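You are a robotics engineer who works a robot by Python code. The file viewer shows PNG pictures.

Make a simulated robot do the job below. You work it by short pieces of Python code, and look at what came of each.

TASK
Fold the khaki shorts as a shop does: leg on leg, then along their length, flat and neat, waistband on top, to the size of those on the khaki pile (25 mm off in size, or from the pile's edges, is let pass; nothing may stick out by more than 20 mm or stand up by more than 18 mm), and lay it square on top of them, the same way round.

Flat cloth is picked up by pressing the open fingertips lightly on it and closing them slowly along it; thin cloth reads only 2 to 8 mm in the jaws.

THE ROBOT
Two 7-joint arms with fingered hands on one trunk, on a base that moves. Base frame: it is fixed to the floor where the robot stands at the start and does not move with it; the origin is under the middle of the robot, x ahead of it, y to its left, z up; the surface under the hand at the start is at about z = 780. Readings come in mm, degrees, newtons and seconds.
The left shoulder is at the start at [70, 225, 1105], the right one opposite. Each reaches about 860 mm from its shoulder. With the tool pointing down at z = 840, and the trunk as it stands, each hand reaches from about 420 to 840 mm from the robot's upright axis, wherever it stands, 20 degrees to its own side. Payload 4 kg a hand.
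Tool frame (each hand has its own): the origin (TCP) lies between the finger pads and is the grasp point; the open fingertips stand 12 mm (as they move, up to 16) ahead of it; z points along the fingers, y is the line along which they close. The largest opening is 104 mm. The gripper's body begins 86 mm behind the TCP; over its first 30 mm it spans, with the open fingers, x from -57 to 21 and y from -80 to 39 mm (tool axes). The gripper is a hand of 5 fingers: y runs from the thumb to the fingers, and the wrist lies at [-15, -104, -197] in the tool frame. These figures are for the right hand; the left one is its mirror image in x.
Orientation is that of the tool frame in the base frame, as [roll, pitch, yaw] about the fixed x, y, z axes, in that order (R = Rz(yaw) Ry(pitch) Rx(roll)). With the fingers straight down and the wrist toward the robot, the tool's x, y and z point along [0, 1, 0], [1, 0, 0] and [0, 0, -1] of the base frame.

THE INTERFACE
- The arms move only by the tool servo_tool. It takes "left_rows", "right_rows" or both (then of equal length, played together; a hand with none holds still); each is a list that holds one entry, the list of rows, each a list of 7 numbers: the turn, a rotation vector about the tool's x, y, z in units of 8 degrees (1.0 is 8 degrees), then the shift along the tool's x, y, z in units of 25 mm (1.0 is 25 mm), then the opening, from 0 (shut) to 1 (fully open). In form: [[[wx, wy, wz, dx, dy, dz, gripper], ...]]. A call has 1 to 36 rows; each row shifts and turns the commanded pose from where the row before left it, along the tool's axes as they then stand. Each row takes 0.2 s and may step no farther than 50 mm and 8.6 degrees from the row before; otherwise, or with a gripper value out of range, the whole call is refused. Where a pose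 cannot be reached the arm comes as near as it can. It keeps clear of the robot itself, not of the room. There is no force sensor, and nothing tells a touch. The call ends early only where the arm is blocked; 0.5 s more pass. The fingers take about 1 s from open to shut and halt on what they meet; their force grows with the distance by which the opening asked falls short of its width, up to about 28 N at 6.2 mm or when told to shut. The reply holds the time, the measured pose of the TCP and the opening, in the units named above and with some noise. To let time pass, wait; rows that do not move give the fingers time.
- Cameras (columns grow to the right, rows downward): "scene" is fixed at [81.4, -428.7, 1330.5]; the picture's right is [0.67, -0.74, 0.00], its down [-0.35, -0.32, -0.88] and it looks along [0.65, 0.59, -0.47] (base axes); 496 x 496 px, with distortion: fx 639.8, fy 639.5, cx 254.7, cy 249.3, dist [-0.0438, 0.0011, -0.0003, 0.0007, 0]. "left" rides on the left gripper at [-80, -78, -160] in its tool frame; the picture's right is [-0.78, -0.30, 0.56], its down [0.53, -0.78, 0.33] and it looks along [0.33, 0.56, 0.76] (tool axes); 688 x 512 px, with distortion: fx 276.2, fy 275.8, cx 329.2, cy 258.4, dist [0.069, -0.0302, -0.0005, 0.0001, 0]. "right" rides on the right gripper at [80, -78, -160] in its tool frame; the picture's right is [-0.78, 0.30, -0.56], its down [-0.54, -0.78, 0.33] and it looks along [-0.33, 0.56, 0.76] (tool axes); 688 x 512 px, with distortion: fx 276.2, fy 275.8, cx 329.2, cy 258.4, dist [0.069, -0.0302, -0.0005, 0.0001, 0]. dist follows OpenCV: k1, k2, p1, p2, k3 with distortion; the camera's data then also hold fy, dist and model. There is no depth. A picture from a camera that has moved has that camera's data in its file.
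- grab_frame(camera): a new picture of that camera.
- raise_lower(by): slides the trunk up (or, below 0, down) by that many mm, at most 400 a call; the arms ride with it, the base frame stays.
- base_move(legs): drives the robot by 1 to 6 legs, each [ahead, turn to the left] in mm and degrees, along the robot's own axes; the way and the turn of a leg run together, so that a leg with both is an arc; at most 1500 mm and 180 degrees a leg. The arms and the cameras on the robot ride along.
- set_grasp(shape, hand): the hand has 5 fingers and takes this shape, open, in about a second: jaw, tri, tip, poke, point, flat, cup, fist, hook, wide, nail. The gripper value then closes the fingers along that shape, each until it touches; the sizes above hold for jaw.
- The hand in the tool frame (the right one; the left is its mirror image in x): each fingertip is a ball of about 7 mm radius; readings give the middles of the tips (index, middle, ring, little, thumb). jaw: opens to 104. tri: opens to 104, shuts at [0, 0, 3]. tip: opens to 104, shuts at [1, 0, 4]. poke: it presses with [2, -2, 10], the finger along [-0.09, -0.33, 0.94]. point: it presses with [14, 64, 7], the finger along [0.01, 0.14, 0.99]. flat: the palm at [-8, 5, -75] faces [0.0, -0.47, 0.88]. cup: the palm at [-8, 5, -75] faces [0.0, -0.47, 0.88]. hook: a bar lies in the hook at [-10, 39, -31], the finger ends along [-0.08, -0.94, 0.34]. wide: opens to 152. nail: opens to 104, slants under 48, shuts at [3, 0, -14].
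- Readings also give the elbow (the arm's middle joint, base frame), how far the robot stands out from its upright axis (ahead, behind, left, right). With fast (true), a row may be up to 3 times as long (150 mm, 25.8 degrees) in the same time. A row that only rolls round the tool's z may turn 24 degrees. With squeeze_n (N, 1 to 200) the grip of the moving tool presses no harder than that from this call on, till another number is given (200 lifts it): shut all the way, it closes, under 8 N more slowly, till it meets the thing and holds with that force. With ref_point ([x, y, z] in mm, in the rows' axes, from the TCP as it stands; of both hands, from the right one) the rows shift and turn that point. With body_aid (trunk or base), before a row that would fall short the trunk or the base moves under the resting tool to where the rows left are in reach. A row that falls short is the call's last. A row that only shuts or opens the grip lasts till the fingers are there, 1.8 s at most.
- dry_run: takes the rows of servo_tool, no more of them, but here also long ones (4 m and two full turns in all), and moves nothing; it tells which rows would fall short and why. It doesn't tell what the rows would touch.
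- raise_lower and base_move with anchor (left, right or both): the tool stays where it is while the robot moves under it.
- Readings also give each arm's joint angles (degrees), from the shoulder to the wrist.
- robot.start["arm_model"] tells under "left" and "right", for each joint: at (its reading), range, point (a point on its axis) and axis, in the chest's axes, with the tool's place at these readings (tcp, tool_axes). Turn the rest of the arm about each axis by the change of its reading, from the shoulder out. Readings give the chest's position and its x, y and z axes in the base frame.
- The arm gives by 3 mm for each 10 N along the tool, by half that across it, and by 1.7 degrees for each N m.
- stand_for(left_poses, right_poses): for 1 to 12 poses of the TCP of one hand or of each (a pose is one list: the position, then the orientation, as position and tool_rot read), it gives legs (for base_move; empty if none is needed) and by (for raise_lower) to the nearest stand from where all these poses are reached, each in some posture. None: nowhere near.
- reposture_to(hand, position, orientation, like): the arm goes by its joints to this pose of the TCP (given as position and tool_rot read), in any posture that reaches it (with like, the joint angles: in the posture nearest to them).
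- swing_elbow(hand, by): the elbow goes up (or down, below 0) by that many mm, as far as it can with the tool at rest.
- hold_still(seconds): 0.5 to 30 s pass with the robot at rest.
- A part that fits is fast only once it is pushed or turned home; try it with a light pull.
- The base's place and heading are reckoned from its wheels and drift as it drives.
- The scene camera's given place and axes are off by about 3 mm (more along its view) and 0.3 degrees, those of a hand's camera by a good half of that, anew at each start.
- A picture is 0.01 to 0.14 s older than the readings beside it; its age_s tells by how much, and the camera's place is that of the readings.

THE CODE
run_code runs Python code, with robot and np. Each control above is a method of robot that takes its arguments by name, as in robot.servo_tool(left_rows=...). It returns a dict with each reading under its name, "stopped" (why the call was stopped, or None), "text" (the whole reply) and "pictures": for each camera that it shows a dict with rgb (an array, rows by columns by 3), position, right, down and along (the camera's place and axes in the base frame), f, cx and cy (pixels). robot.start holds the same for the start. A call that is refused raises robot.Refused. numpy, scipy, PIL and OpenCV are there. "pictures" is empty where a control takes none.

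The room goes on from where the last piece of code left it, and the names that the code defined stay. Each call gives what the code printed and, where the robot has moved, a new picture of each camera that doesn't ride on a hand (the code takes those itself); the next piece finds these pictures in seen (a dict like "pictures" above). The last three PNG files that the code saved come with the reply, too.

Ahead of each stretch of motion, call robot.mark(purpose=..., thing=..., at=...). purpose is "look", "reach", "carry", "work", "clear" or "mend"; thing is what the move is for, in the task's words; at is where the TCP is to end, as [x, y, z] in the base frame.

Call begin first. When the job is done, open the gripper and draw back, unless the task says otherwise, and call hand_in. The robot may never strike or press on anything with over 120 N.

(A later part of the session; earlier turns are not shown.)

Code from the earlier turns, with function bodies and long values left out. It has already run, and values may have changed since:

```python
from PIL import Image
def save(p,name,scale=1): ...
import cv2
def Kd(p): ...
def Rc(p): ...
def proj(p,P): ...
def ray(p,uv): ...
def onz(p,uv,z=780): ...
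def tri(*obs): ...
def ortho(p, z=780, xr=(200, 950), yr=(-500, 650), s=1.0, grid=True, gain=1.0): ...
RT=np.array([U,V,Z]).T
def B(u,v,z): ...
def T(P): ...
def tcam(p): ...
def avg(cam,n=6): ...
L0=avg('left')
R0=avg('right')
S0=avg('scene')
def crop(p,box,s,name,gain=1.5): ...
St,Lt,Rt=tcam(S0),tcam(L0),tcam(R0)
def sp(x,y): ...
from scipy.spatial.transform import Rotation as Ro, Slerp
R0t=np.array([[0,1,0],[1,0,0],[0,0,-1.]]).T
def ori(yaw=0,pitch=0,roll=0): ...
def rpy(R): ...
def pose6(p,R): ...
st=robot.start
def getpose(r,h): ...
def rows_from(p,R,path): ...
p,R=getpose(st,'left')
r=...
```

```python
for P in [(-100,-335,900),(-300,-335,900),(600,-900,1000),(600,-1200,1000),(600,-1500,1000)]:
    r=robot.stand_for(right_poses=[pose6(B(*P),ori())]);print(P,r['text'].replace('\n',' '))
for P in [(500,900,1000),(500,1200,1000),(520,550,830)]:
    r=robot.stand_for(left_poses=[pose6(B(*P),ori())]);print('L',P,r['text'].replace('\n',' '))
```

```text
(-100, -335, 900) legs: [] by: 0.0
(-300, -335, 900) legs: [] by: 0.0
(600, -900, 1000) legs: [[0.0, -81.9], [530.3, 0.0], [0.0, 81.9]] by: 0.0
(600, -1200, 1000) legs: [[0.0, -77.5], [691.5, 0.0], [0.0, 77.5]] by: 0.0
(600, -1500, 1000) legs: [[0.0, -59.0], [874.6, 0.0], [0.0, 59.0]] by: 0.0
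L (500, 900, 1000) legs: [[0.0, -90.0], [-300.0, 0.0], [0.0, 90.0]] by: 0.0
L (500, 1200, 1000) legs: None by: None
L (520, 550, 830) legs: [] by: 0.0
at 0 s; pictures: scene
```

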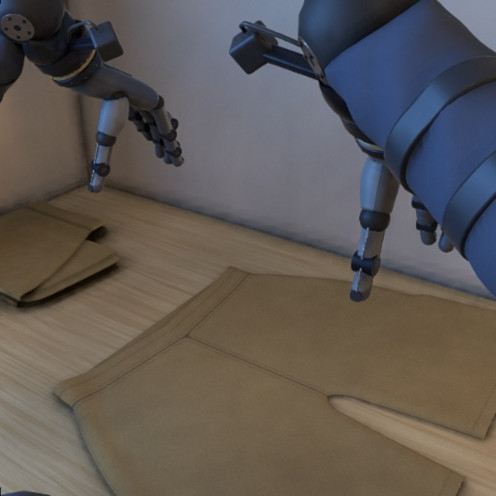

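```python
from scipy.optimize import least_squares
AM=robot.start['arm_model']
def rod(a,t):
    K=np.array([[0,-a[2],a[1]],[a[2],0,-a[0]],[-a[1],a[0],0]]);return np.eye(3)+np.sin(t)*K+(1-np.cos(t))*K@K
def fk(h,q):
    m=AM[h];R=np.eye(3);t=np.zeros(3);pts=[];ax=[]
    for i in range(7):
        a=np.array(m['axis'][i]);a=a/np.linalg.norm(a);p=np.array(m['point'][i])
        pts.append(R@p+t);ax.append(R@a)
        Q=rod(a,np.radians(q[i]-m['at'][i]));t=t+R@(p-Q@p);R=R@Q
    return R@np.array(m['tcp'])+t,R@np.array(m['tool_axes']).T,np.array(pts),np.array(ax)
def ik(h,p,R,q0,it=60):
    rg=np.array(AM[h]['range']);q=np.array(q0,float);mid=rg.mean(1);half=(rg[:,1]-rg[:,0])/2
    for k in range(it):
        P,Q,pts,ax=fk(h,q)
        e=np.r_[(p-P)/200,Ro.from_matrix(R@Q.T).as_rotvec()]
        if np.linalg.norm(e)<1e-3 and k>3: break
        J=np.r_[np.cross(ax,P-pts).T/200,ax.T]
        n=np.linalg.norm(e)
        if n>.3:e*=.3/n
        Ji=J.T@np.linalg.inv(J@J.T+1e-3*np.eye(6))
        x=(q-mid)/half;g=-np.sign(x)*np.maximum(abs(x)-.8,0)*.5
        q=np.clip(q+np.degrees(Ji@e+(np.eye(7)-Ji@J)@g),rg[:,0],rg[:,1])
    P,Q,pts,ax=fk(h,q)
    return q,np.linalg.norm(p-P),np.degrees(np.linalg.norm(Ro.from_matrix(R@Q.T).as_rotvec())),pts
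def chest(stand):
    u,v,hd,z=stand
    return B(u,v,z),RT@Ro.from_euler('z',hd,degrees=True).as_matrix()
def check(h,stand,poses,q0=None,show=True):
    c,C=chest(stand);q=AM[h]['at'] if q0 is None else q0
    for P,o in poses:
        q,ep,er,pts=ik(h,C.T@(B(*P)-c),C.T@ori(*o),q)
        if show: print(h[0],np.round(P),o,'err %.0f %.0f'%(ep,er),'q',q.round().astype(int),'elbow',T(C@pts[3]+c).round(),'wrist',T(C@pts[5]+c).round())
    return q
for stand in [(170,-10,8,1105),(150,-10,12,1105)]:
    print(stand)
    ql=check('left',stand,[((775,90,792),(0,0,0)),((670,90,940),(0,0,0))])
    qr=check('right',stand,[((885,-335,792),(0,0,0)),((800,-335,980),(0,0,0)),((670,-335,1050),(0,0,0))])
    s2=(stand[0]-150,stand[1]-20,stand[2],1105)
    check('left',s2,[((520,90,940),(0,0,0)),((420,90,800),(0,0,0)),((420,90,800),(0,20,0))],ql)
    check('right',s2,[((520,-335,1050),(0,0,0)),((400,-335,980),(0,0,0)),((310,-335,800),(0,0,0)),((310,-335,800),(0,20,0))],qr)
```

```text
(170, -10, 8, 1105)
l [775  90 792] (0, 0, 0) err 0 0 q [ 59  17 -68  87  30 -77  54] elbow [474. 342. 949.] wrist [671. 105. 989.]
l [670  90 940] (0, 0, 0) err 0 0 q [  68   22  -60  115   42 -104   63] elbow [484. 371. 999.] wrist [ 566.  105. 1137.]
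r [ 885 -335  792] (0, 0, 0) err 0 0 q [ 71  56 -81  73  62 -48  33] elbow [ 494. -458. 1043.] wrist [ 780. -350.  989.]
r [ 800 -335  980] (0, 0, 0) err 0 0 q [ 87  71 -74  98  70 -73  36] elbow [ 438. -508. 1104.] wrist [ 695. -350. 1177.]
r [ 670 -335 1050] (0, 0, 0) err 0 0 q [ 95  86 -67 121  80 -87  42] elbow [ 359. -541. 1117.] wrist [ 565. -350. 1247.]
l [520  90 940] (0, 0, 0) err 0 0 q [  69   26  -61  116   45 -102   63] elbow [ 324.  372. 1008.] wrist [ 416.  105. 1137.]
l [420  90 800] (0, 0, 0) err 0 0 q [ 52  35 -76 132  24 -96  76] elbow [258. 404. 936.] wrist [316. 105. 997.]
l [420  90 800] (0, 20, 0) err 0 0 q [ 47  37 -88 138  -8 -93  82] elbow [231. 413. 918.] wrist [254. 105. 950.]
r [ 520 -335 1050] (0, 0, 0) err 0 0 q [ 95  83 -67 122  79 -88  45] elbow [ 223. -557. 1118.] wrist [ 415. -350. 1247.]
r [ 400 -335  980] (0, 0, 0) err 22 4 q [ 92 107 -71 144  79 -78  51] elbow [  88. -572. 1109.] wrist [ 308. -365. 1183.]
r [ 310 -335  800] (0, 0, 0) err 114 13 q [  74  124 -120  144   13  -46   70] elbow [  -4. -547. 1143.] wrist [ 216. -413.  971.]
r [ 310 -335  800] (0, 20, 0) err 82 9 q [  65  120 -139  144  -53  -48  113] elbow [  16. -552. 1157.] wrist [ 141. -392.  923.]
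(150, -10, 12, 1105)
l [775  90 792] (0, 0, 0) err 0 0 q [ 62  10 -69  77  32 -73  50] elbow [451. 323. 958.] wrist [671. 105. 989.]
l [670  90 940] (0, 0, 0) err 0 0 q [  70   16  -62  107   42 -100   59] elbow [ 454.  363. 1005.] wrist [ 566.  105. 1137.]
r [ 885 -335  792] (0, 0, 0) err 0 0 q [ 71  60 -81  71  65 -46  32] elbow [ 492. -449. 1047.] wrist [ 780. -350.  989.]
r [ 800 -335  980] (0, 0, 0) err 0 0 q [ 87  75 -73  96  70 -72  34] elbow [ 433. -500. 1105.] wrist [ 695. -350. 1177.]
r [ 670 -335 1050] (0, 0, 0) err 0 0 q [ 95  90 -67 119  80 -87  40] elbow [ 353. -534. 1115.] wrist [ 565. -350. 1247.]
l [520  90 940] (0, 0, 0) err 0 0 q [ 71  20 -62 108  43 -98  59] elbow [ 296.  362. 1010.] wrist [ 416.  105. 1137.]
l [420  90 800] (0, 0, 0) err 0 0 q [ 54  29 -75 126  25 -93  71] elbow [228. 396. 933.] wrist [316. 105. 997.]
l [420  90 800] (0, 20, 0) err 0 0 q [ 48  33 -85 132  -5 -89  78] elbow [198. 409. 914.] wrist [254. 105. 950.]
r [ 520 -335 1050] (0, 0, 0) err 0 0 q [ 95  87 -66 121  79 -88  44] elbow [ 217. -550. 1116.] wrist [ 415. -350. 1247.]
r [ 400 -335  980] (0, 0, 0) err 13 2 q [ 92 111 -71 144  79 -77  49] elbow [  81. -564. 1108.] wrist [ 303. -359. 1180.]
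r [ 310 -335  800] (0, 0, 0) err 99 11 q [  76  128 -121  144   16  -45   68] elbow [  -9. -540. 1139.] wrist [ 216. -404.  974.]
r [ 310 -335  800] (0, 20, 0) err 73 8 q [  66  124 -139  144  -52  -47  114] elbow [  13. -545. 1160.] wrist [ 143. -388.  926.]
at 0 s; pictures: none, as the robot has not moved
```

```python
def show(r,hands=('left','right')):
    print('t',r.get('t'),'stopped',r['stopped'],'base',r.get('robot x, y, heading'),'chest',T(r['chest position']).round(1),'out',r.get('stands out'))
    for h in hands:
        p,R=getpose(r,h)
        tips=np.array(r[h+'_fingertips'])
        print(h,'T',T(p).round(1),'rot',r[h+'_tool_rot'],'w',r[h+'_grip_width'],'elbow',T(r[h+'_elbow']).round(),'q',np.round(r[h+'_joint angles']).astype(int).tolist())
        print('   tips',tips.tolist())
robot.mark(purpose='reach',thing='far leg of the khaki shorts',at=[float(x) for x in B(885,-335,792)])
last=robot.base_move(legs=[[155,8.1]]);show(last)
L1=avg('left',4);R1=avg('right',4)
kw=dict(xr=(300,1000),yr=(-550,700),gain=1.4,s=1.0,z=779)
ortho(tcam(L1),**kw).save('oL.png');ortho(tcam(R1),**kw).save('oR.png')
```

```text
t 2.0 stopped None base [156.1, 8.4, 8.5] chest [ 155.7  -13.  1105.6] out [597.0, 270.0, 478.0, 555.0]
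left T [ 675.9  145.7 1054.7] rot [180.0, 0.0, 98.4] w 103.8 elbow [ 503.  392. 1054.] q [76, 34, -44, 114, 56, -114, 56]
   tips [[-6.8, 58.2, 3.2], [11.6, 58.7, 4.2], [28.3, 59.2, 0.1], [43.2, 57.3, -18.4], [0.1, -59.2, 2.2]]
right T [ 658.3 -222.5 1077.6] rot [-180.0, -0.2, 98.4] w 103.6 elbow [ 432. -492. 1148.] q [99, 54, -68, 117, 75, -96, 59]
   tips [[6.0, 58.3, 3.4], [-11.4, 59.4, 4.2], [-28.1, 59.2, 0.1], [-42.8, 57.3, -19.8], [0.1, -59.1, 2.8]]
at 2 s; pictures: scene, oL.png, oR.png
```

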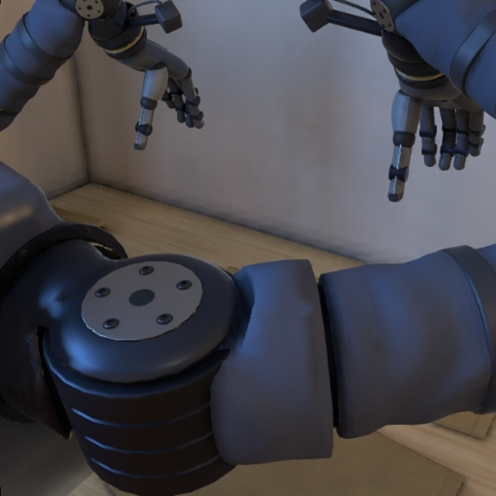

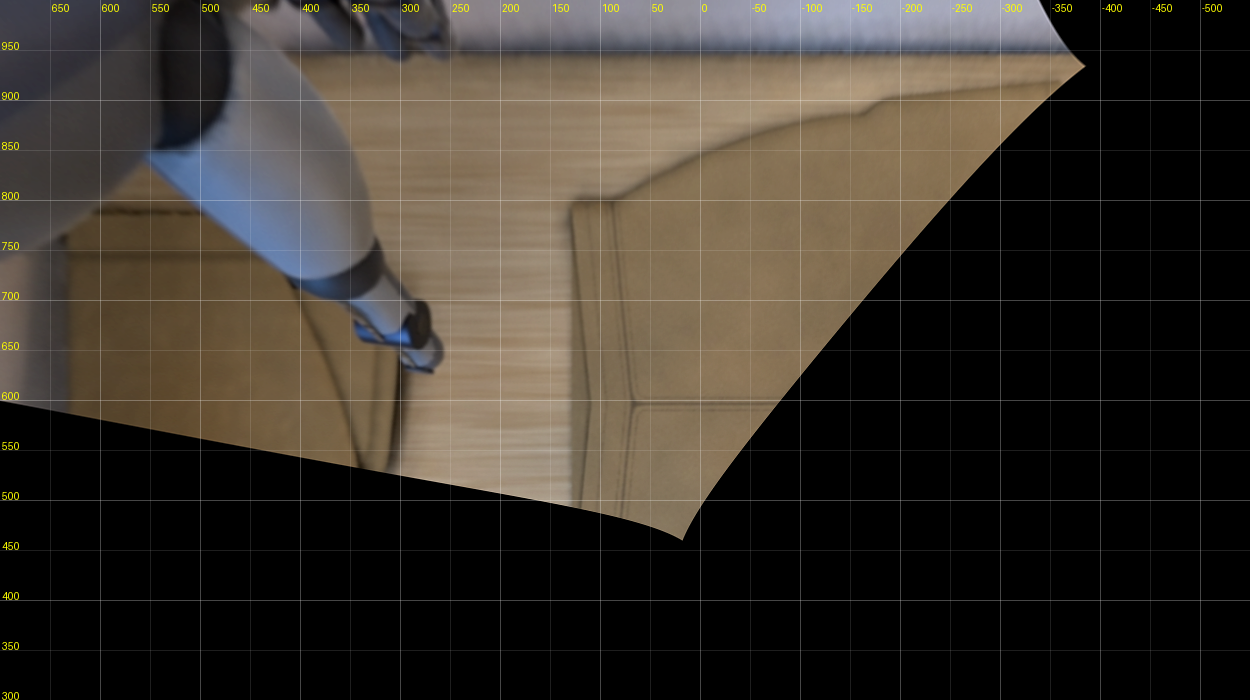

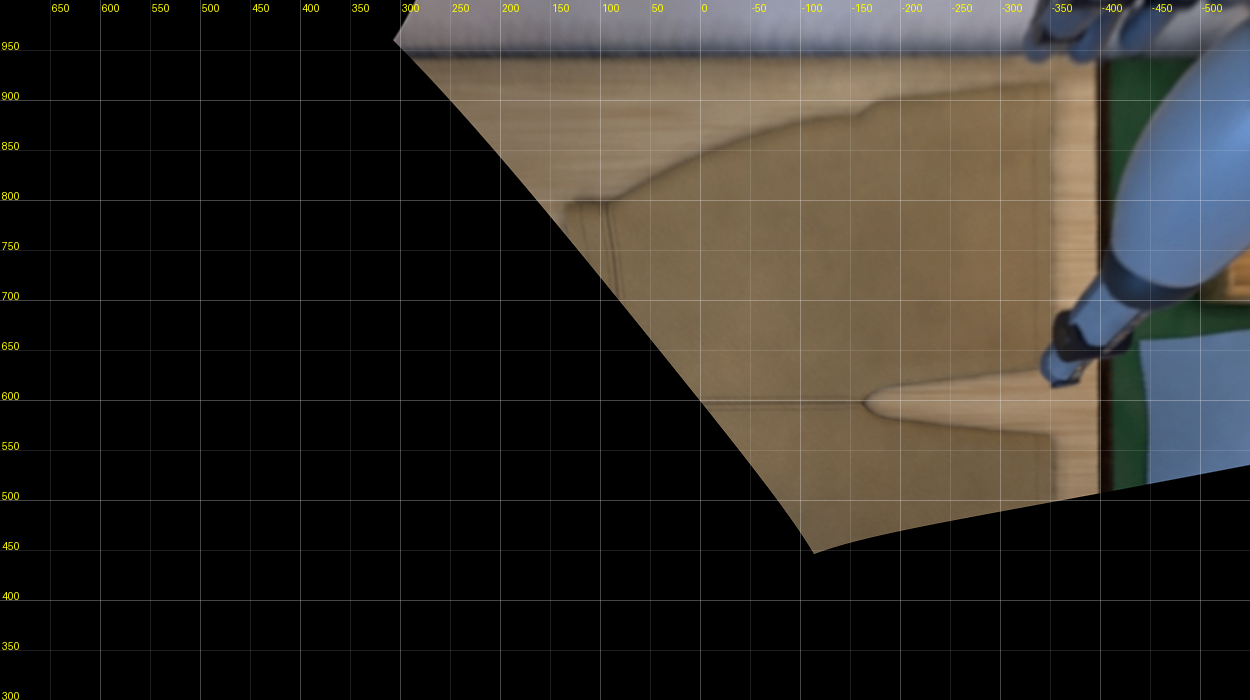

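```python
from scipy.interpolate import PchipInterpolator
CMD={h:[*getpose(last,h),1.0] for h in('left','right')}
def resync(r):
    for h in CMD: CMD[h][0],CMD[h][1]=getpose(r,h)
def plan(wp,step=30,rstep=6,n=None,ease=True):
    """wp: {hand:[((u,v,z),(yaw,pitch,roll)|R|None,grip|None),...]} same count per hand"""
    K={}
    for h,w in wp.items():
        p,R,g=CMD[h];ps=[p];Rs=[R];gs=[g]
        for P,o,gg in w:
            ps.append(B(*P));Rs.append(Rs[-1] if o is None else (o if isinstance(o,np.ndarray) else ori(*o)));gs.append(gs[-1] if gg is None else gg)
        K[h]=(np.array(ps),Ro.from_matrix(np.array(Rs)),np.array(gs))
    seg=np.max([np.maximum(np.linalg.norm(np.diff(ps,axis=0),axis=1)/step,np.degrees((Rs[:-1].inv()*Rs[1:]).magnitude())/rstep) for ps,Rs,gs in K.values()],0)
    seg=np.maximum(seg,.3);s=np.r_[0,np.cumsum(seg)]
    if n is None: n=int(np.ceil(s[-1]*(1.2 if ease else 1)))
    x=np.arange(1,n+1)/n
    if ease: x=.6*x+.4*(x*x*(3-2*x))
    x=np.clip(x*s[-1],0,s[-1]);out={}
    for h,(ps,Rs,gs) in K.items():
        P=PchipInterpolator(s,ps)(x);Q=Slerp(s,Rs)(x).as_matrix();G=np.interp(x,s,gs)
        out[h]=[(P[i],Q[i],float(G[i])) for i in range(n)]
    return out
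def mkrows(paths): return {h+'_rows':[rows_from(CMD[h][0],CMD[h][1],pa)] for h,pa in paths.items()}
def dry(paths):
    r=robot.dry_run(**mkrows(paths));print('\n'.join(l for l in r['text'].split('\n') if 'fingertips' not in l));return r
def go(paths,quiet=False,**kw):
    global last
    last=robot.servo_tool(**mkrows(paths),**kw)
    for h,pa in paths.items():
        CMD[h]=[pa[-1][0].copy(),pa[-1][1].copy(),pa[-1][2]]
    if not quiet: show(last,tuple(paths))
    for h in paths:
        p,R=getpose(last,h);print('  ',h,'meas-cmd',T(p-CMD[h][0]).round(1),np.degrees(Ro.from_matrix(R@CMD[h][1].T).as_rotvec()@RT).round(1))
    if last['stopped'] or 'short' in last['text']: print(last['text'])
    return last
pa=plan({'left':[((765,103,900),(0,0,0),.44),((775,100,835),None,None)],'right':[((845,-320,910),(0,0,0),.44),((865,-330,835),None,None)]},step=35)
r=dry(pa)
if 'fall short' not in r['text']:
    robot.mark(purpose='reach',thing='far waist and hem corners of the khaki shorts',at=[float(x) for x in B(865,-330,835)])
    go(pa)
    L2=avg('left',4);R2=avg('right',4);save(L2,'L.png',1.6);save(R2,'R.png',1.6)
```

```text
every row is in reach
t 4.9 stopped None base [156.0, 8.4, 8.5] chest [ 156.2  -12.7 1106. ] out [774.0, 270.0, 455.0, 510.0]
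left T [775.8 101.2 835. ] rot [180.0, 0.0, 98.4] w 45.4 elbow [494. 367. 991.] q [66, 31, -69, 95, 38, -79, 59]
   tips [[-5.7, 30.8, 3.9], [10.8, 29.1, 4.1], [27.7, 31.3, -0.4], [42.7, 33.3, -12.2], [-0.3, -30.6, 2.9]]
right T [ 864.1 -329.2  832.8] rot [-179.9, -0.2, 98.4] w 45.5 elbow [ 469. -454. 1043.] q [75, 44, -78, 69, 62, -54, 30]
   tips [[6.3, 29.5, 3.7], [-10.8, 28.7, 4.0], [-26.7, 30.8, 1.0], [-42.6, 33.6, -11.4], [0.3, -30.6, 3.8]]
   left meas-cmd [0.8 1.2 0. ] [ 0. -0.  0.]
   right meas-cmd [-0.9  0.8 -2.2] [0.2 0.1 0. ]
at 5 s; pictures: scene, L.png, R.png
```

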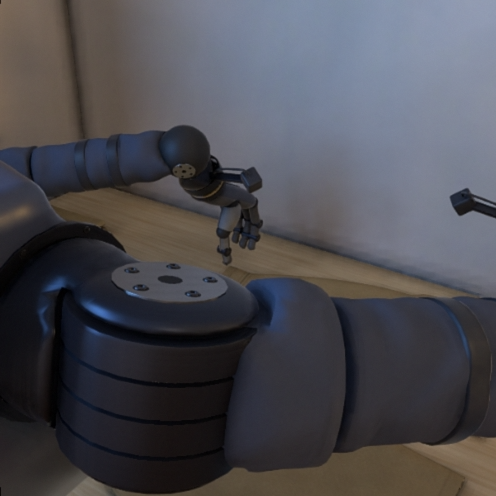

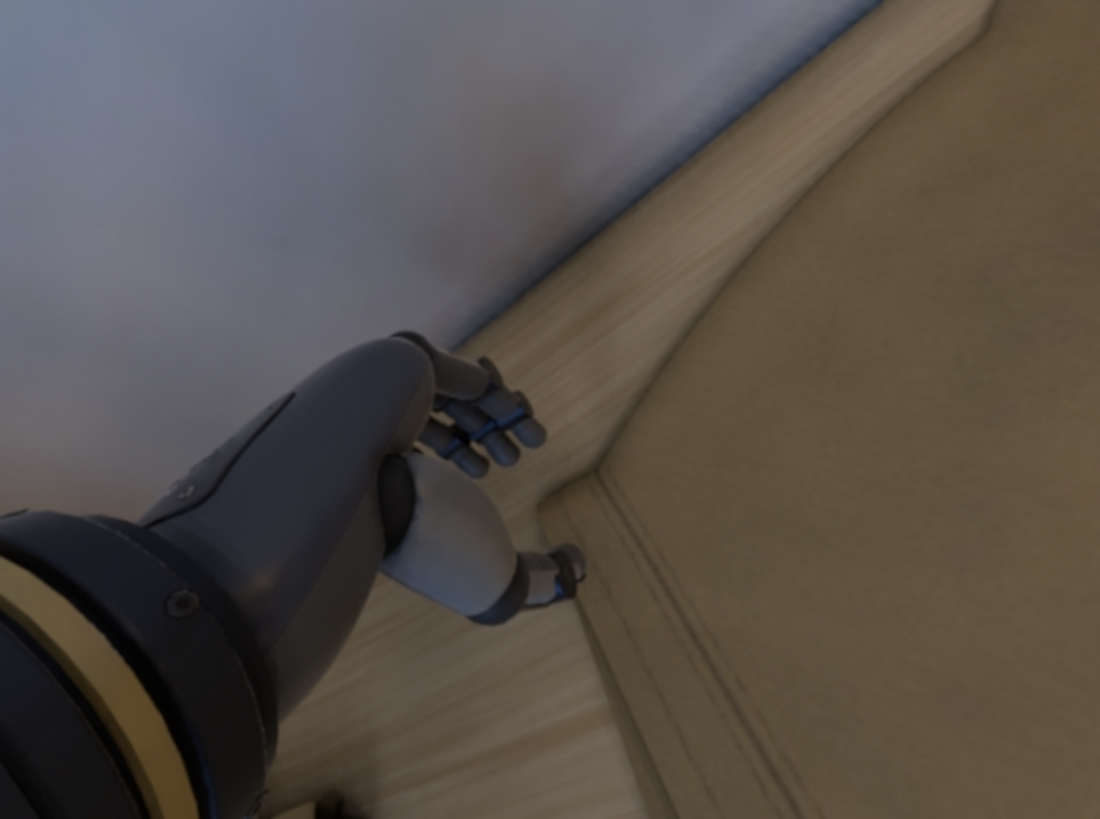

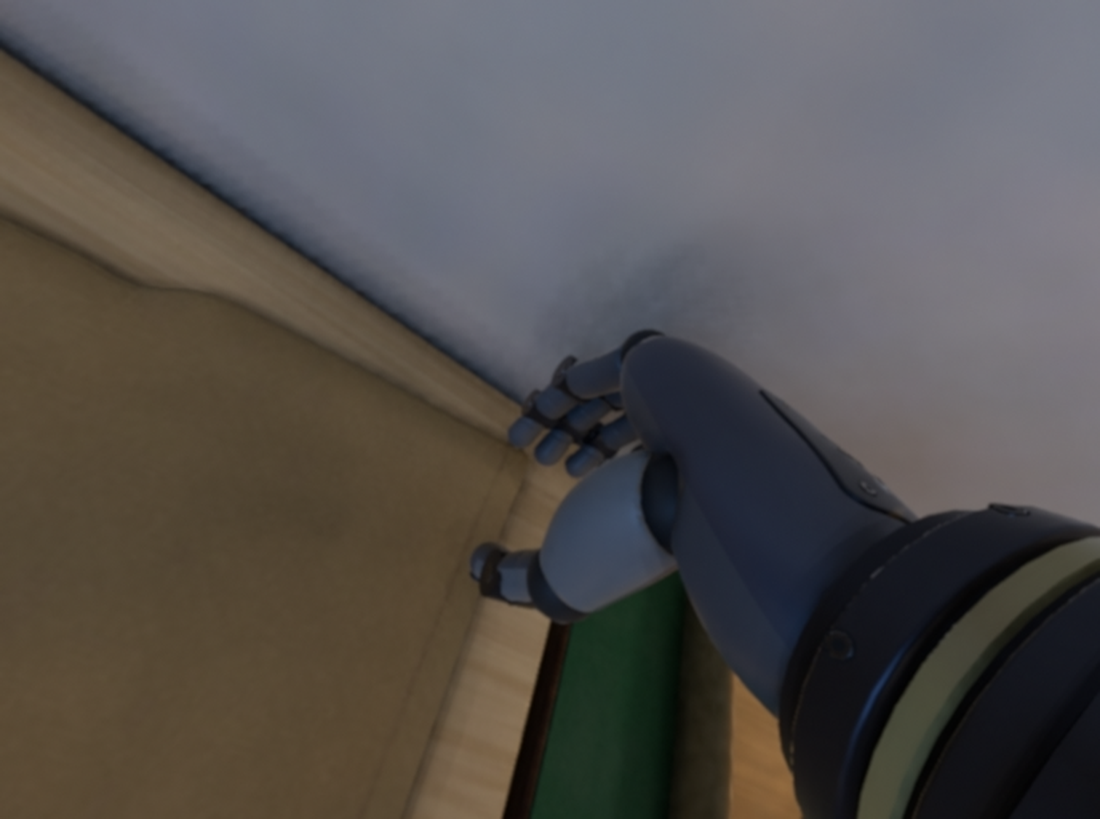

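```python
def gray(p,z,xr,yr,s=1.5):
    I=np.asarray(ortho(tcam(p),z=z,xr=xr,yr=yr,s=s,grid=False,gain=1.5)).astype(np.float32).mean(2)
    return cv2.GaussianBlur(I,(0,0),1.5)-cv2.GaussianBlur(I,(0,0),8)
def zfit(a,b,xr,yr,zs=np.arange(768,794,1.)):
    c=[np.corrcoef(gray(a,z,xr,yr).ravel(),gray(b,z,xr,yr).ravel())[0,1] for z in zs]
    i=int(np.argmax(c));return zs[i],round(c[i],2)
print('wood L',zfit(L2,L1,(860,925),(40,180)),zfit(L2,L1,(680,760),(140,200)),zfit(L2,L0,(680,780),(140,200)))
print('band L',zfit(L2,L1,(700,760),(60,115)),zfit(L2,L0,(700,760),(60,115)),'edge',zfit(L2,L1,(800,890),(-60,60)))
print('edge R',zfit(R2,R1,(870,925),(-300,-130)),zfit(R2,R0,(870,925),(-300,-130)),'hem',zfit(R2,R1,(770,840),(-375,-325)),'wall',zfit(R2,R1,(925,955),(-300,-130)),zfit(L2,L1,(925,955),(-50,150)))
ortho(tcam(L2),z=782,xr=(680,970),yr=(-100,250),s=3,gain=1.8).save('oL.png')
ortho(tcam(R2),z=782,xr=(720,980),yr=(-430,-100),s=3,gain=1.8).save('oR.png')
```

```text
wood L (np.float64(782.0), np.float64(0.17)) (np.float64(776.0), np.float64(0.45)) (np.float64(778.0), np.float64(0.32))
band L (np.float64(780.0), np.float64(0.89)) (np.float64(793.0), np.float64(0.59)) edge (np.float64(786.0), np.float64(0.95))
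edge R (np.float64(768.0), np.float64(0.84)) (np.float64(778.0), np.float64(0.87)) hem (np.float64(779.0), np.float64(0.14)) wall (np.float64(768.0), np.float64(0.86)) (np.float64(781.0), np.float64(0.91))
at 5 s; pictures: oL.png, oR.png
```

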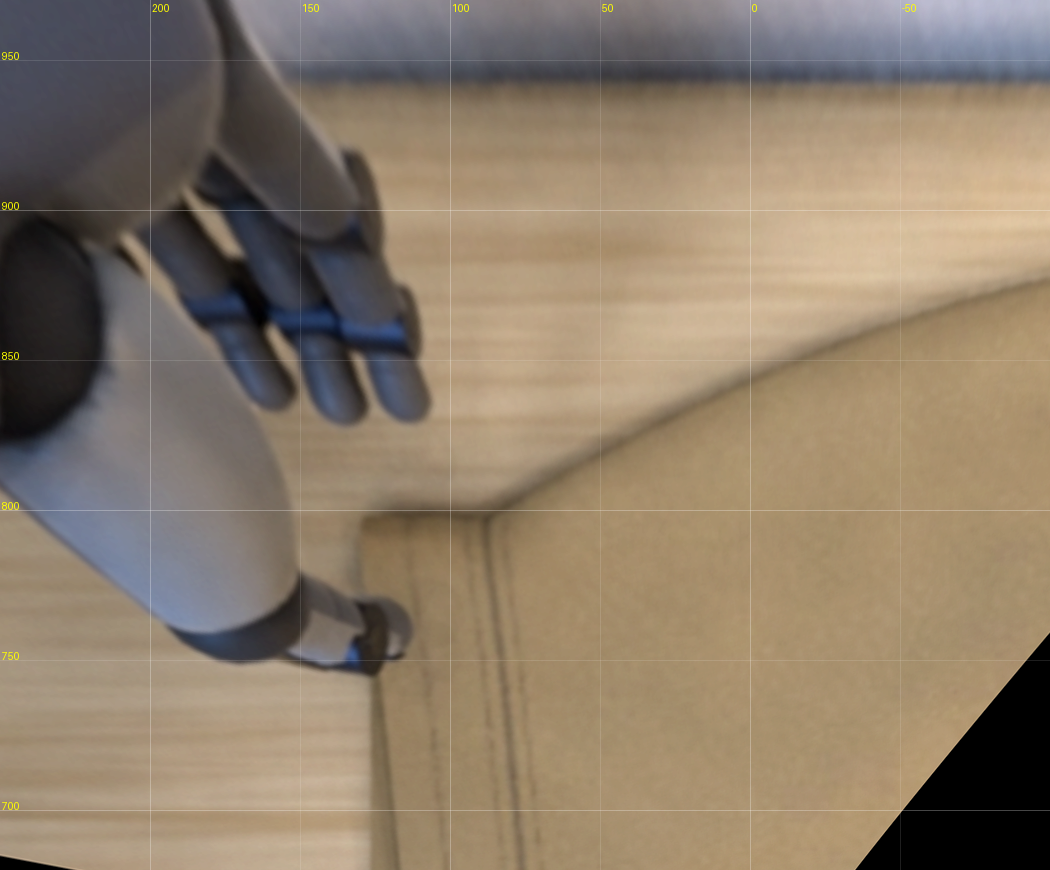

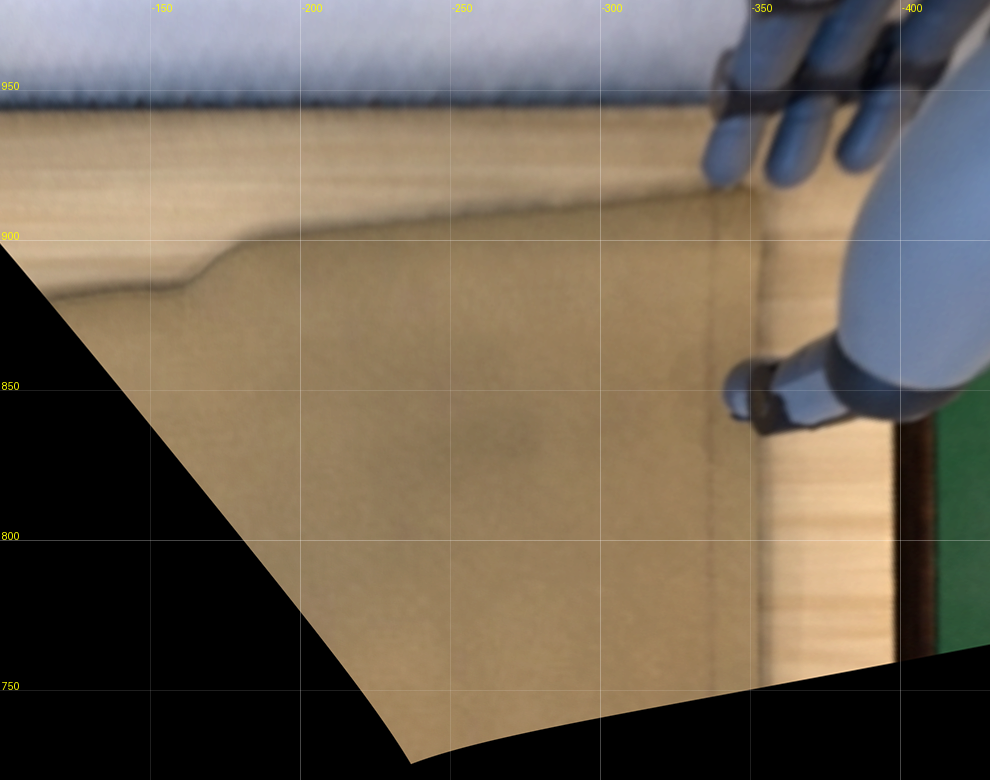

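```python
def camtcp(h,n=6):
    ps=np.array([robot.grab_frame(camera=h)['pictures'][h]['position'] for i in range(n)])
    off=np.array([-80 if h=='left' else 80,-78,-160.])
    P=ps-CMD[h][1]@off
    return T(P.mean(0)-CMD[h][0]).round(2),P.std(0).round(2)
for h in CMD: print(h,camtcp(h))
pa=plan({'left':[((777,100,805),None,None),((777,100,793),None,None)],'right':[((873,-329,807),None,None),((873,-329,795),None,None)]},step=10)
go(pa)
for h in CMD: print(h,camtcp(h))
```

```text
left (array([ 2.18,  0.38, -0.6 ]), array([0., 0., 0.]))
right (array([ 0.92,  0.62, -1.5 ]), array([0., 0., 0.]))
t 6.6 stopped None base [156.0, 8.4, 8.5] chest [ 155.8  -12.7 1106.1] out [782.0, 270.0, 450.0, 497.0]
left T [778.3  99.8 793.9] rot [180.0, 0.0, 98.4] w 45.8 elbow [489. 361. 973.] q [62, 30, -71, 92, 35, -75, 60]
   tips [[-5.7, 30.8, 3.9], [10.8, 29.1, 4.1], [27.7, 31.3, -0.4], [42.7, 33.3, -12.2], [-0.3, -30.6, 2.9]]
right T [ 875.2 -328.3  792.8] rot [179.9, -0.2, 98.4] w 45.4 elbow [ 477. -441. 1029.] q [72, 41, -78, 63, 61, -50, 29]
   tips [[6.3, 29.5, 3.7], [-10.8, 28.7, 4.0], [-26.7, 30.8, 1.0], [-42.6, 33.6, -11.4], [0.3, -30.6, 3.8]]
   left meas-cmd [ 1.3 -0.2  0.9] [ 0. -0.  0.]
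   right meas-cmd [ 2.2  0.7 -2.2] [ 0.2 -0.1 -0. ]
left (array([ 2.27, -1.85,  1.4 ]), array([0., 0., 0.]))
right (array([ 0.72,  1.1 , -0.4 ]), array([0., 0., 0.]))
at 7 s; pictures: scene
```

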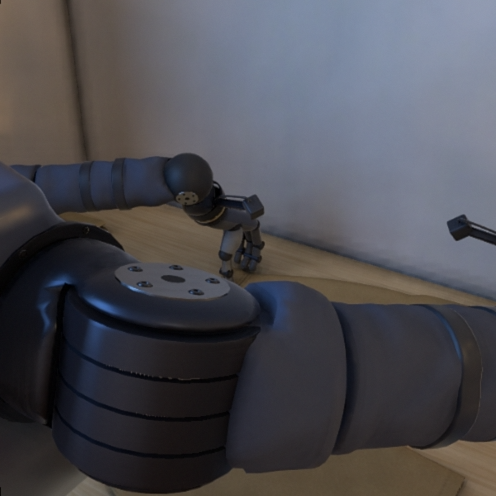

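```python
def fkT(r,h):
    P,Q,pts,ax=fk(h,r[h+'_joint angles']);C=np.array(r['chest axes']).T
    return T(C@P+np.array(r['chest position'])).round(1)
for h in CMD: print(h,last[h+'_joint angles'],fkT(last,h))
La=avg('left',3);Ra=avg('right',3)
def rel(d,g=None,hands=('left','right')):
    return {h:[(T(CMD[h][0])+np.array(d[h] if isinstance(d,dict) else d),None,g)] for h in hands}
go(plan(rel((0,0,-4)),n=2))
for h in CMD: print(h,last[h+'_joint angles'],fkT(last,h),camtcp(h,1)[0])
Lb=avg('left',3);Rb=avg('right',3)
def two(a,b,name='two.png',gain=1.7,s=3):
    A=Image.fromarray(np.clip(a['rgb']*gain,0,255).astype(np.uint8)).crop((240,190,460,440)).resize((220*s,250*s),Image.BICUBIC)
    Bb=Image.fromarray(np.clip(b['rgb']*gain,0,255).astype(np.uint8)).crop((200,190,420,440)).resize((220*s,250*s),Image.BICUBIC)
    I=Image.new('RGB',(440*s,250*s));I.paste(A,(0,0));I.paste(Bb,(220*s,0));I.save(name)
two(La,Ra,'a.png');two(Lb,Rb,'b.png')
```

```text
left [61.9, 30.1, -70.6, 91.9, 34.7, -74.8, 59.6] [778.6  99.2 794. ]
right [71.8, 41.1, -78.0, 63.4, 61.1, -50.0, 28.6] [ 874.  -328.8  794. ]
t 7.4 stopped None base [156.0, 8.4, 8.5] chest [ 153.6  -12.7 1106.1] out [782.0, 270.0, 450.0, 496.0]
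left T [778.1  99.7 793.5] rot [180.0, 0.1, 98.3] w 45.8 elbow [491. 361. 970.] q [62, 30, -70, 92, 35, -74, 59]
   tips [[-5.7, 30.8, 3.9], [10.8, 29.1, 4.1], [27.7, 31.3, -0.4], [42.7, 33.3, -12.2], [-0.3, -30.6, 2.9]]
right T [ 875.  -327.8  792.5] rot [179.8, -0.1, 98.4] w 46.0 elbow [ 479. -438. 1028.] q [72, 41, -78, 63, 61, -50, 29]
   tips [[6.3, 29.5, 3.7], [-11.7, 30.2, 3.9], [-26.7, 30.8, 1.0], [-42.6, 33.6, -11.4], [-0.8, -31.0, 3.3]]
   left meas-cmd [ 1.1 -0.3  4.5] [-0.1  0.  -0.1]
   right meas-cmd [2.  1.2 1.5] [ 0.1 -0.2 -0. ]
left [61.8, 30.0, -70.5, 91.7, 34.7, -74.5, 59.4] [777.5  98.2 794.2] [ 2.44 -2.08  4.8 ]
right [71.7, 40.9, -78.0, 63.2, 60.9, -49.8, 28.6] [ 873.  -328.1  793.9] [1.26 1.32 1.4 ]
at 7 s; pictures: scene, a.png, b.png
```

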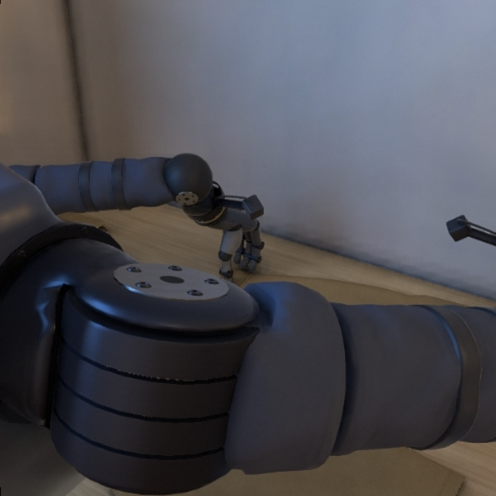

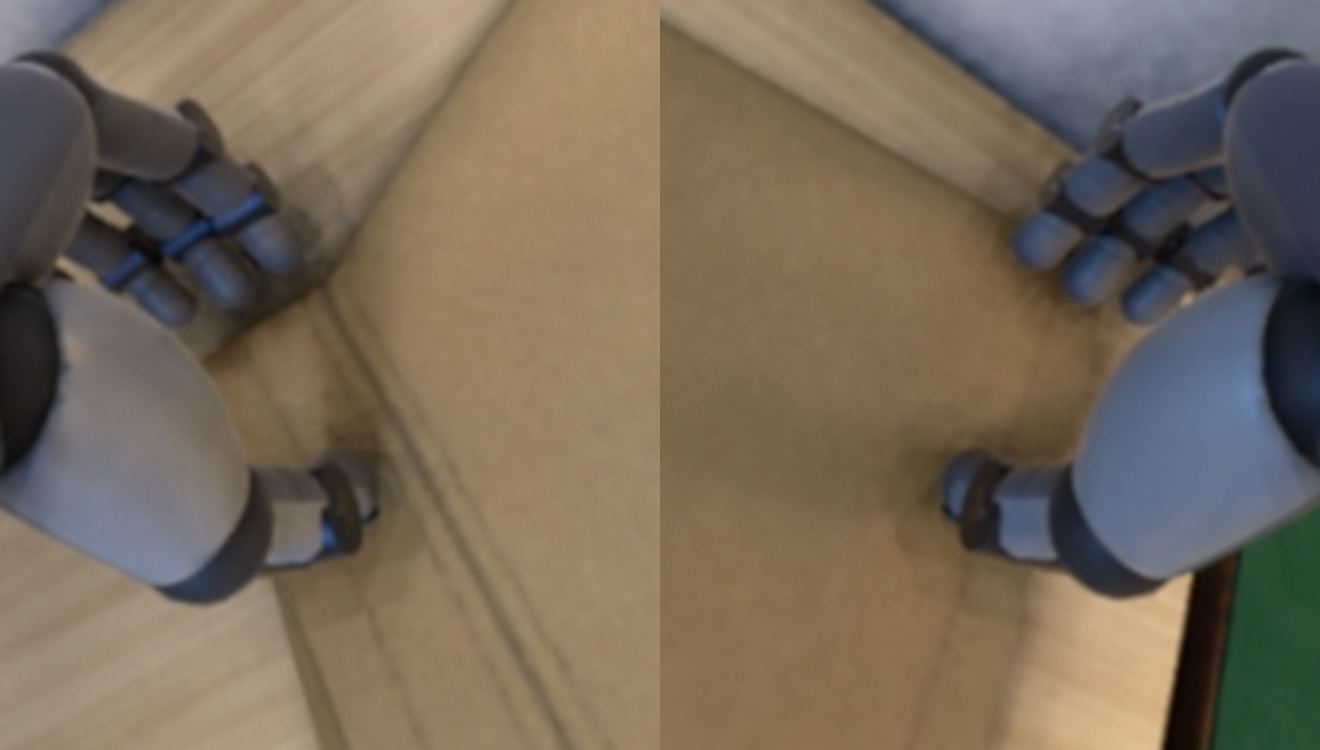

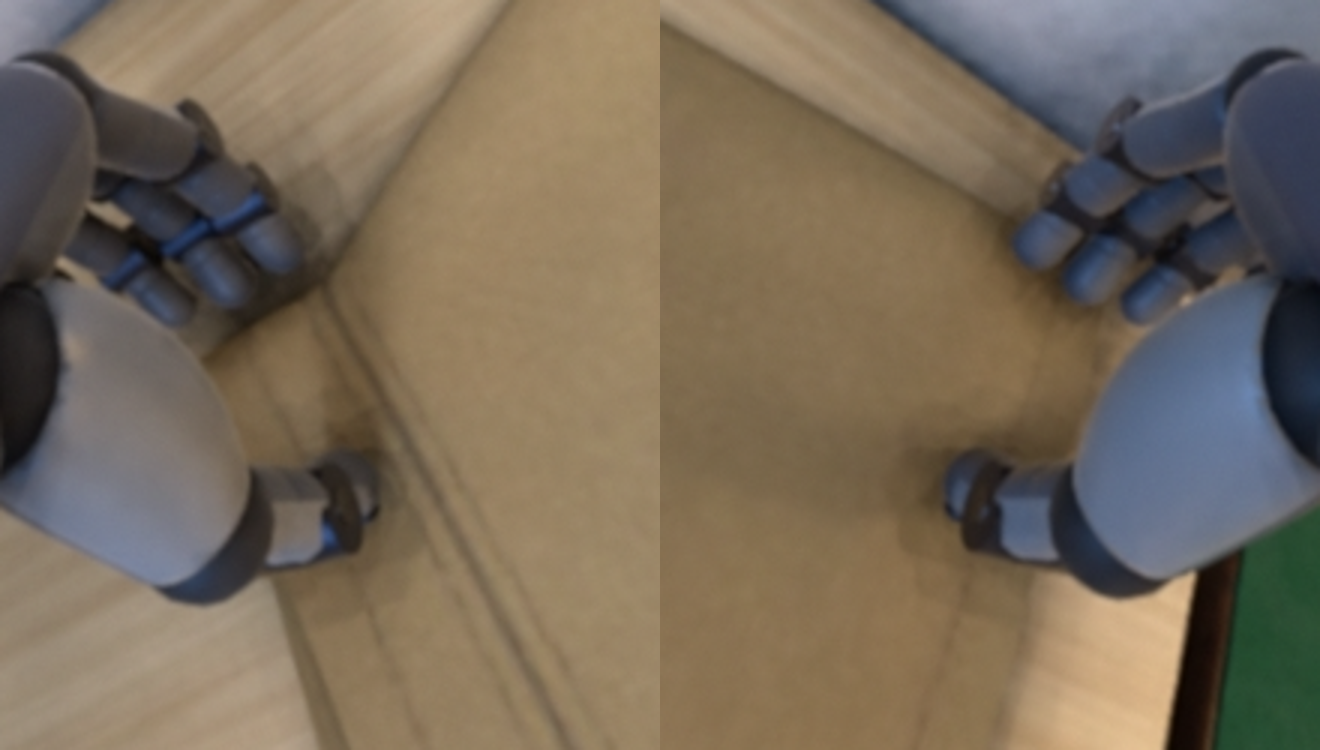

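```python
robot.mark(purpose='reach',thing='pinch the far edge of the khaki shorts',at=[float(x) for x in B(852,-329,793)])
go(plan(rel({'left':(-22,0,2),'right':(-22,0,1)},0.0),n=10,ease=False))
for h in CMD: print(h,fkT(last,h))
Lb=avg('left',3);Rb=avg('right',3);two(Lb,Rb,'b.png')
```

```text
t 9.9 stopped None base [156.0, 8.4, 8.5] chest [ 155.5  -12.  1105.2] out [747.0, 270.0, 459.0, 514.0]
left T [757.9 100.3 791.7] rot [179.6, 0.3, 98.4] w 9.6 elbow [481. 371. 966.] q [60, 32, -70, 97, 33, -76, 62]
   tips [[-3.8, 14.3, 4.2], [10.3, 13.2, 2.7], [26.6, 7.9, 0.9], [43.2, 10.0, -12.1], [-2.3, -2.2, -1.5]]
right T [ 853.5 -327.2  794.1] rot [179.6, -0.2, 98.2] w 8.1 elbow [ 460. -456. 1028.] q [71, 45, -78, 71, 58, -51, 33]
   tips [[8.7, 14.1, 3.8], [-11.4, 10.5, 2.9], [-27.0, 6.7, -0.2], [-42.8, 7.8, -11.9], [6.5, 0.7, -2.4]]
   left meas-cmd [2.9 0.3 0.7] [-0.3 -0.4  0. ]
   right meas-cmd [2.5 1.8 2.1] [ 0.2 -0.4 -0.2]
left [758.2  99.4 792.4]
right [ 853.8 -327.4  794.6]
at 10 s; pictures: scene, b.png
```

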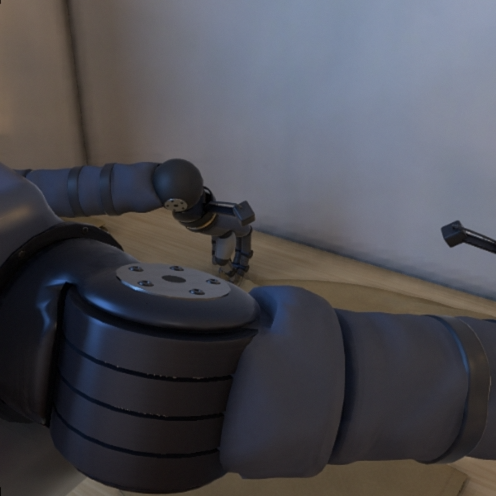

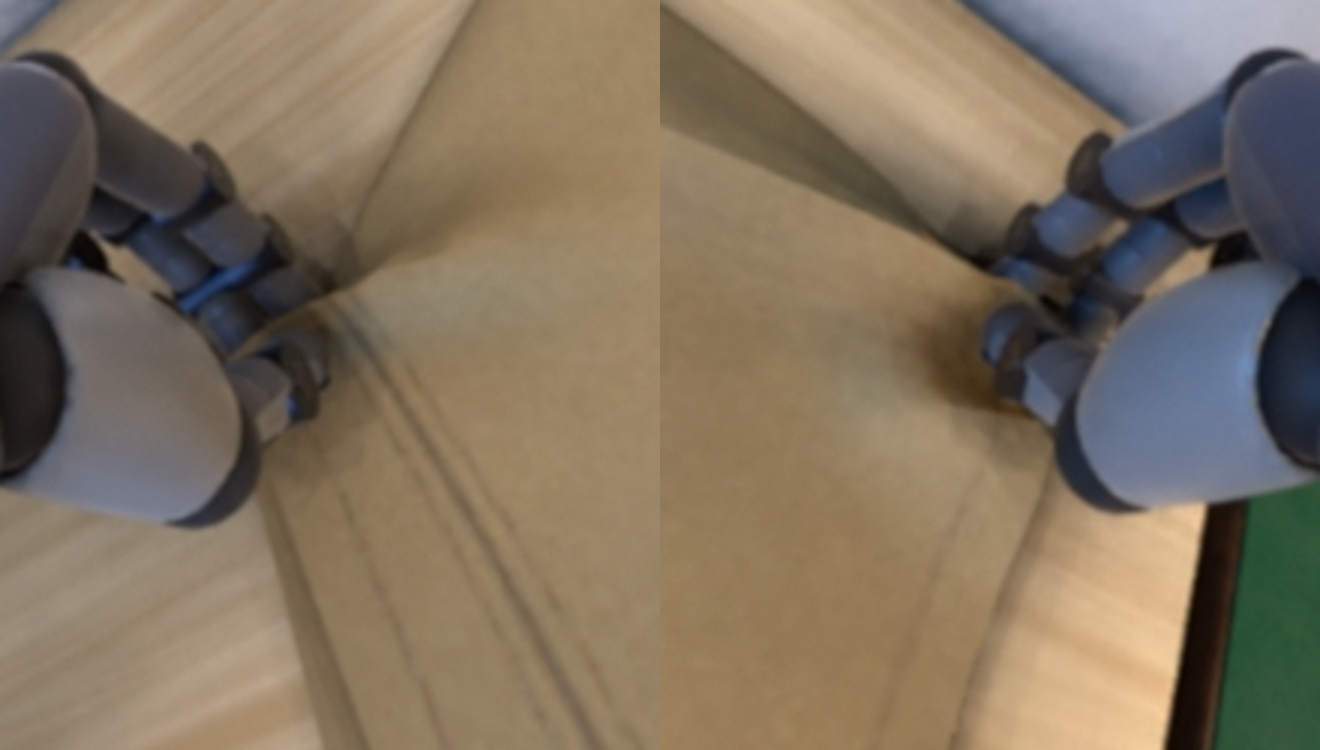

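```python
UC=597
def arc(R,v,a,z0=790,k=1.0): return (UC+R*np.cos(np.radians(a)),v,z0+k*R*np.sin(np.radians(a)))
wp={'left':[(arc(155,100,a,791,.95),None,None) for a in (12,24,36,46.5)],
    'right':[(arc(252,-329,a,792,.96),None,None) for a in (16,33,50,65)]}
pa=plan(wp,step=24)
r=dry(pa)
if 'fall short' not in r['text']:
    robot.mark(purpose='work',thing='fold the far leg of the khaki shorts onto the near leg',at=[float(x) for x in B(345,-329,805)])
    go(pa)
    L3=avg('left',3);R3=avg('right',3)
    def full(a,b,name='full.png',gain=1.5):
        I=Image.fromarray(np.clip(np.concatenate([a['rgb'],b['rgb']],1)*gain,0,255).astype(np.uint8));I.save(name)
    full(L3,R3)
```

```text
every row is in reach
t 13.2 stopped None base [156.0, 8.4, 8.5] chest [ 156.4  -11.1 1107. ] out [601.0, 270.0, 476.0, 595.0]
left T [704.6  98.5 897.7] rot [180.0, 0.1, 98.5] w 4.8 elbow [ 486.  390. 1009.] q [68, 36, -65, 113, 42, -93, 65]
   tips [[-8.9, 14.1, 5.4], [10.5, 10.7, 3.6], [26.9, 3.8, -0.1], [43.4, 6.2, -12.8], [-4.8, -2.1, 1.0]]
right T [ 704.1 -329.3 1009. ] rot [-180.0, -0.1, 98.4] w 0.8 elbow [ 373. -536. 1112.] q [88, 67, -70, 110, 71, -80, 42]
   tips [[6.7, 15.9, 6.7], [-9.9, -1.4, 0.4], [-27.5, 2.0, 0.1], [-41.9, 3.6, -12.2], [3.9, 5.7, -3.5]]
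   left meas-cmd [ 0.9 -1.5 -0.1] [-0.1 -0.   0.1]
   right meas-cmd [ 0.6 -0.3 -2.3] [0.1 0.  0. ]
at 14 s; pictures: scene, full.png
```

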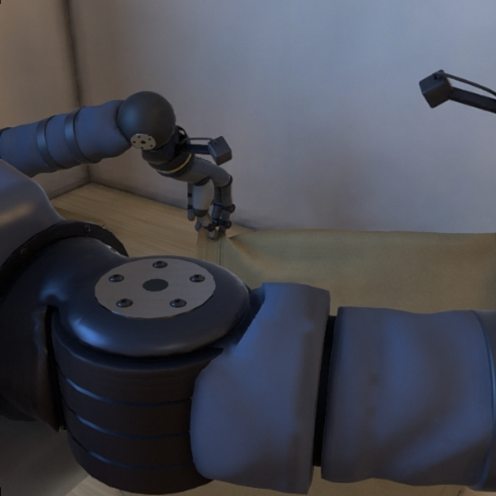

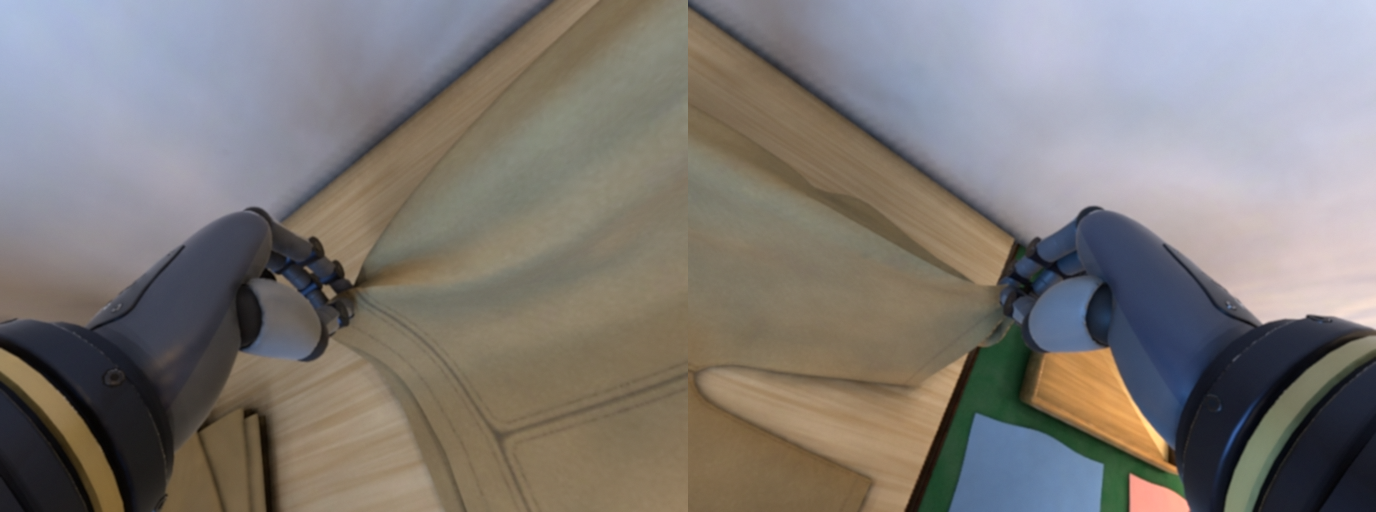

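```python
two(L3,R3,'b.png',1.5);save(R3,'R.png',1.8)
```

```text
at 14 s; pictures: b.png, R.png
```

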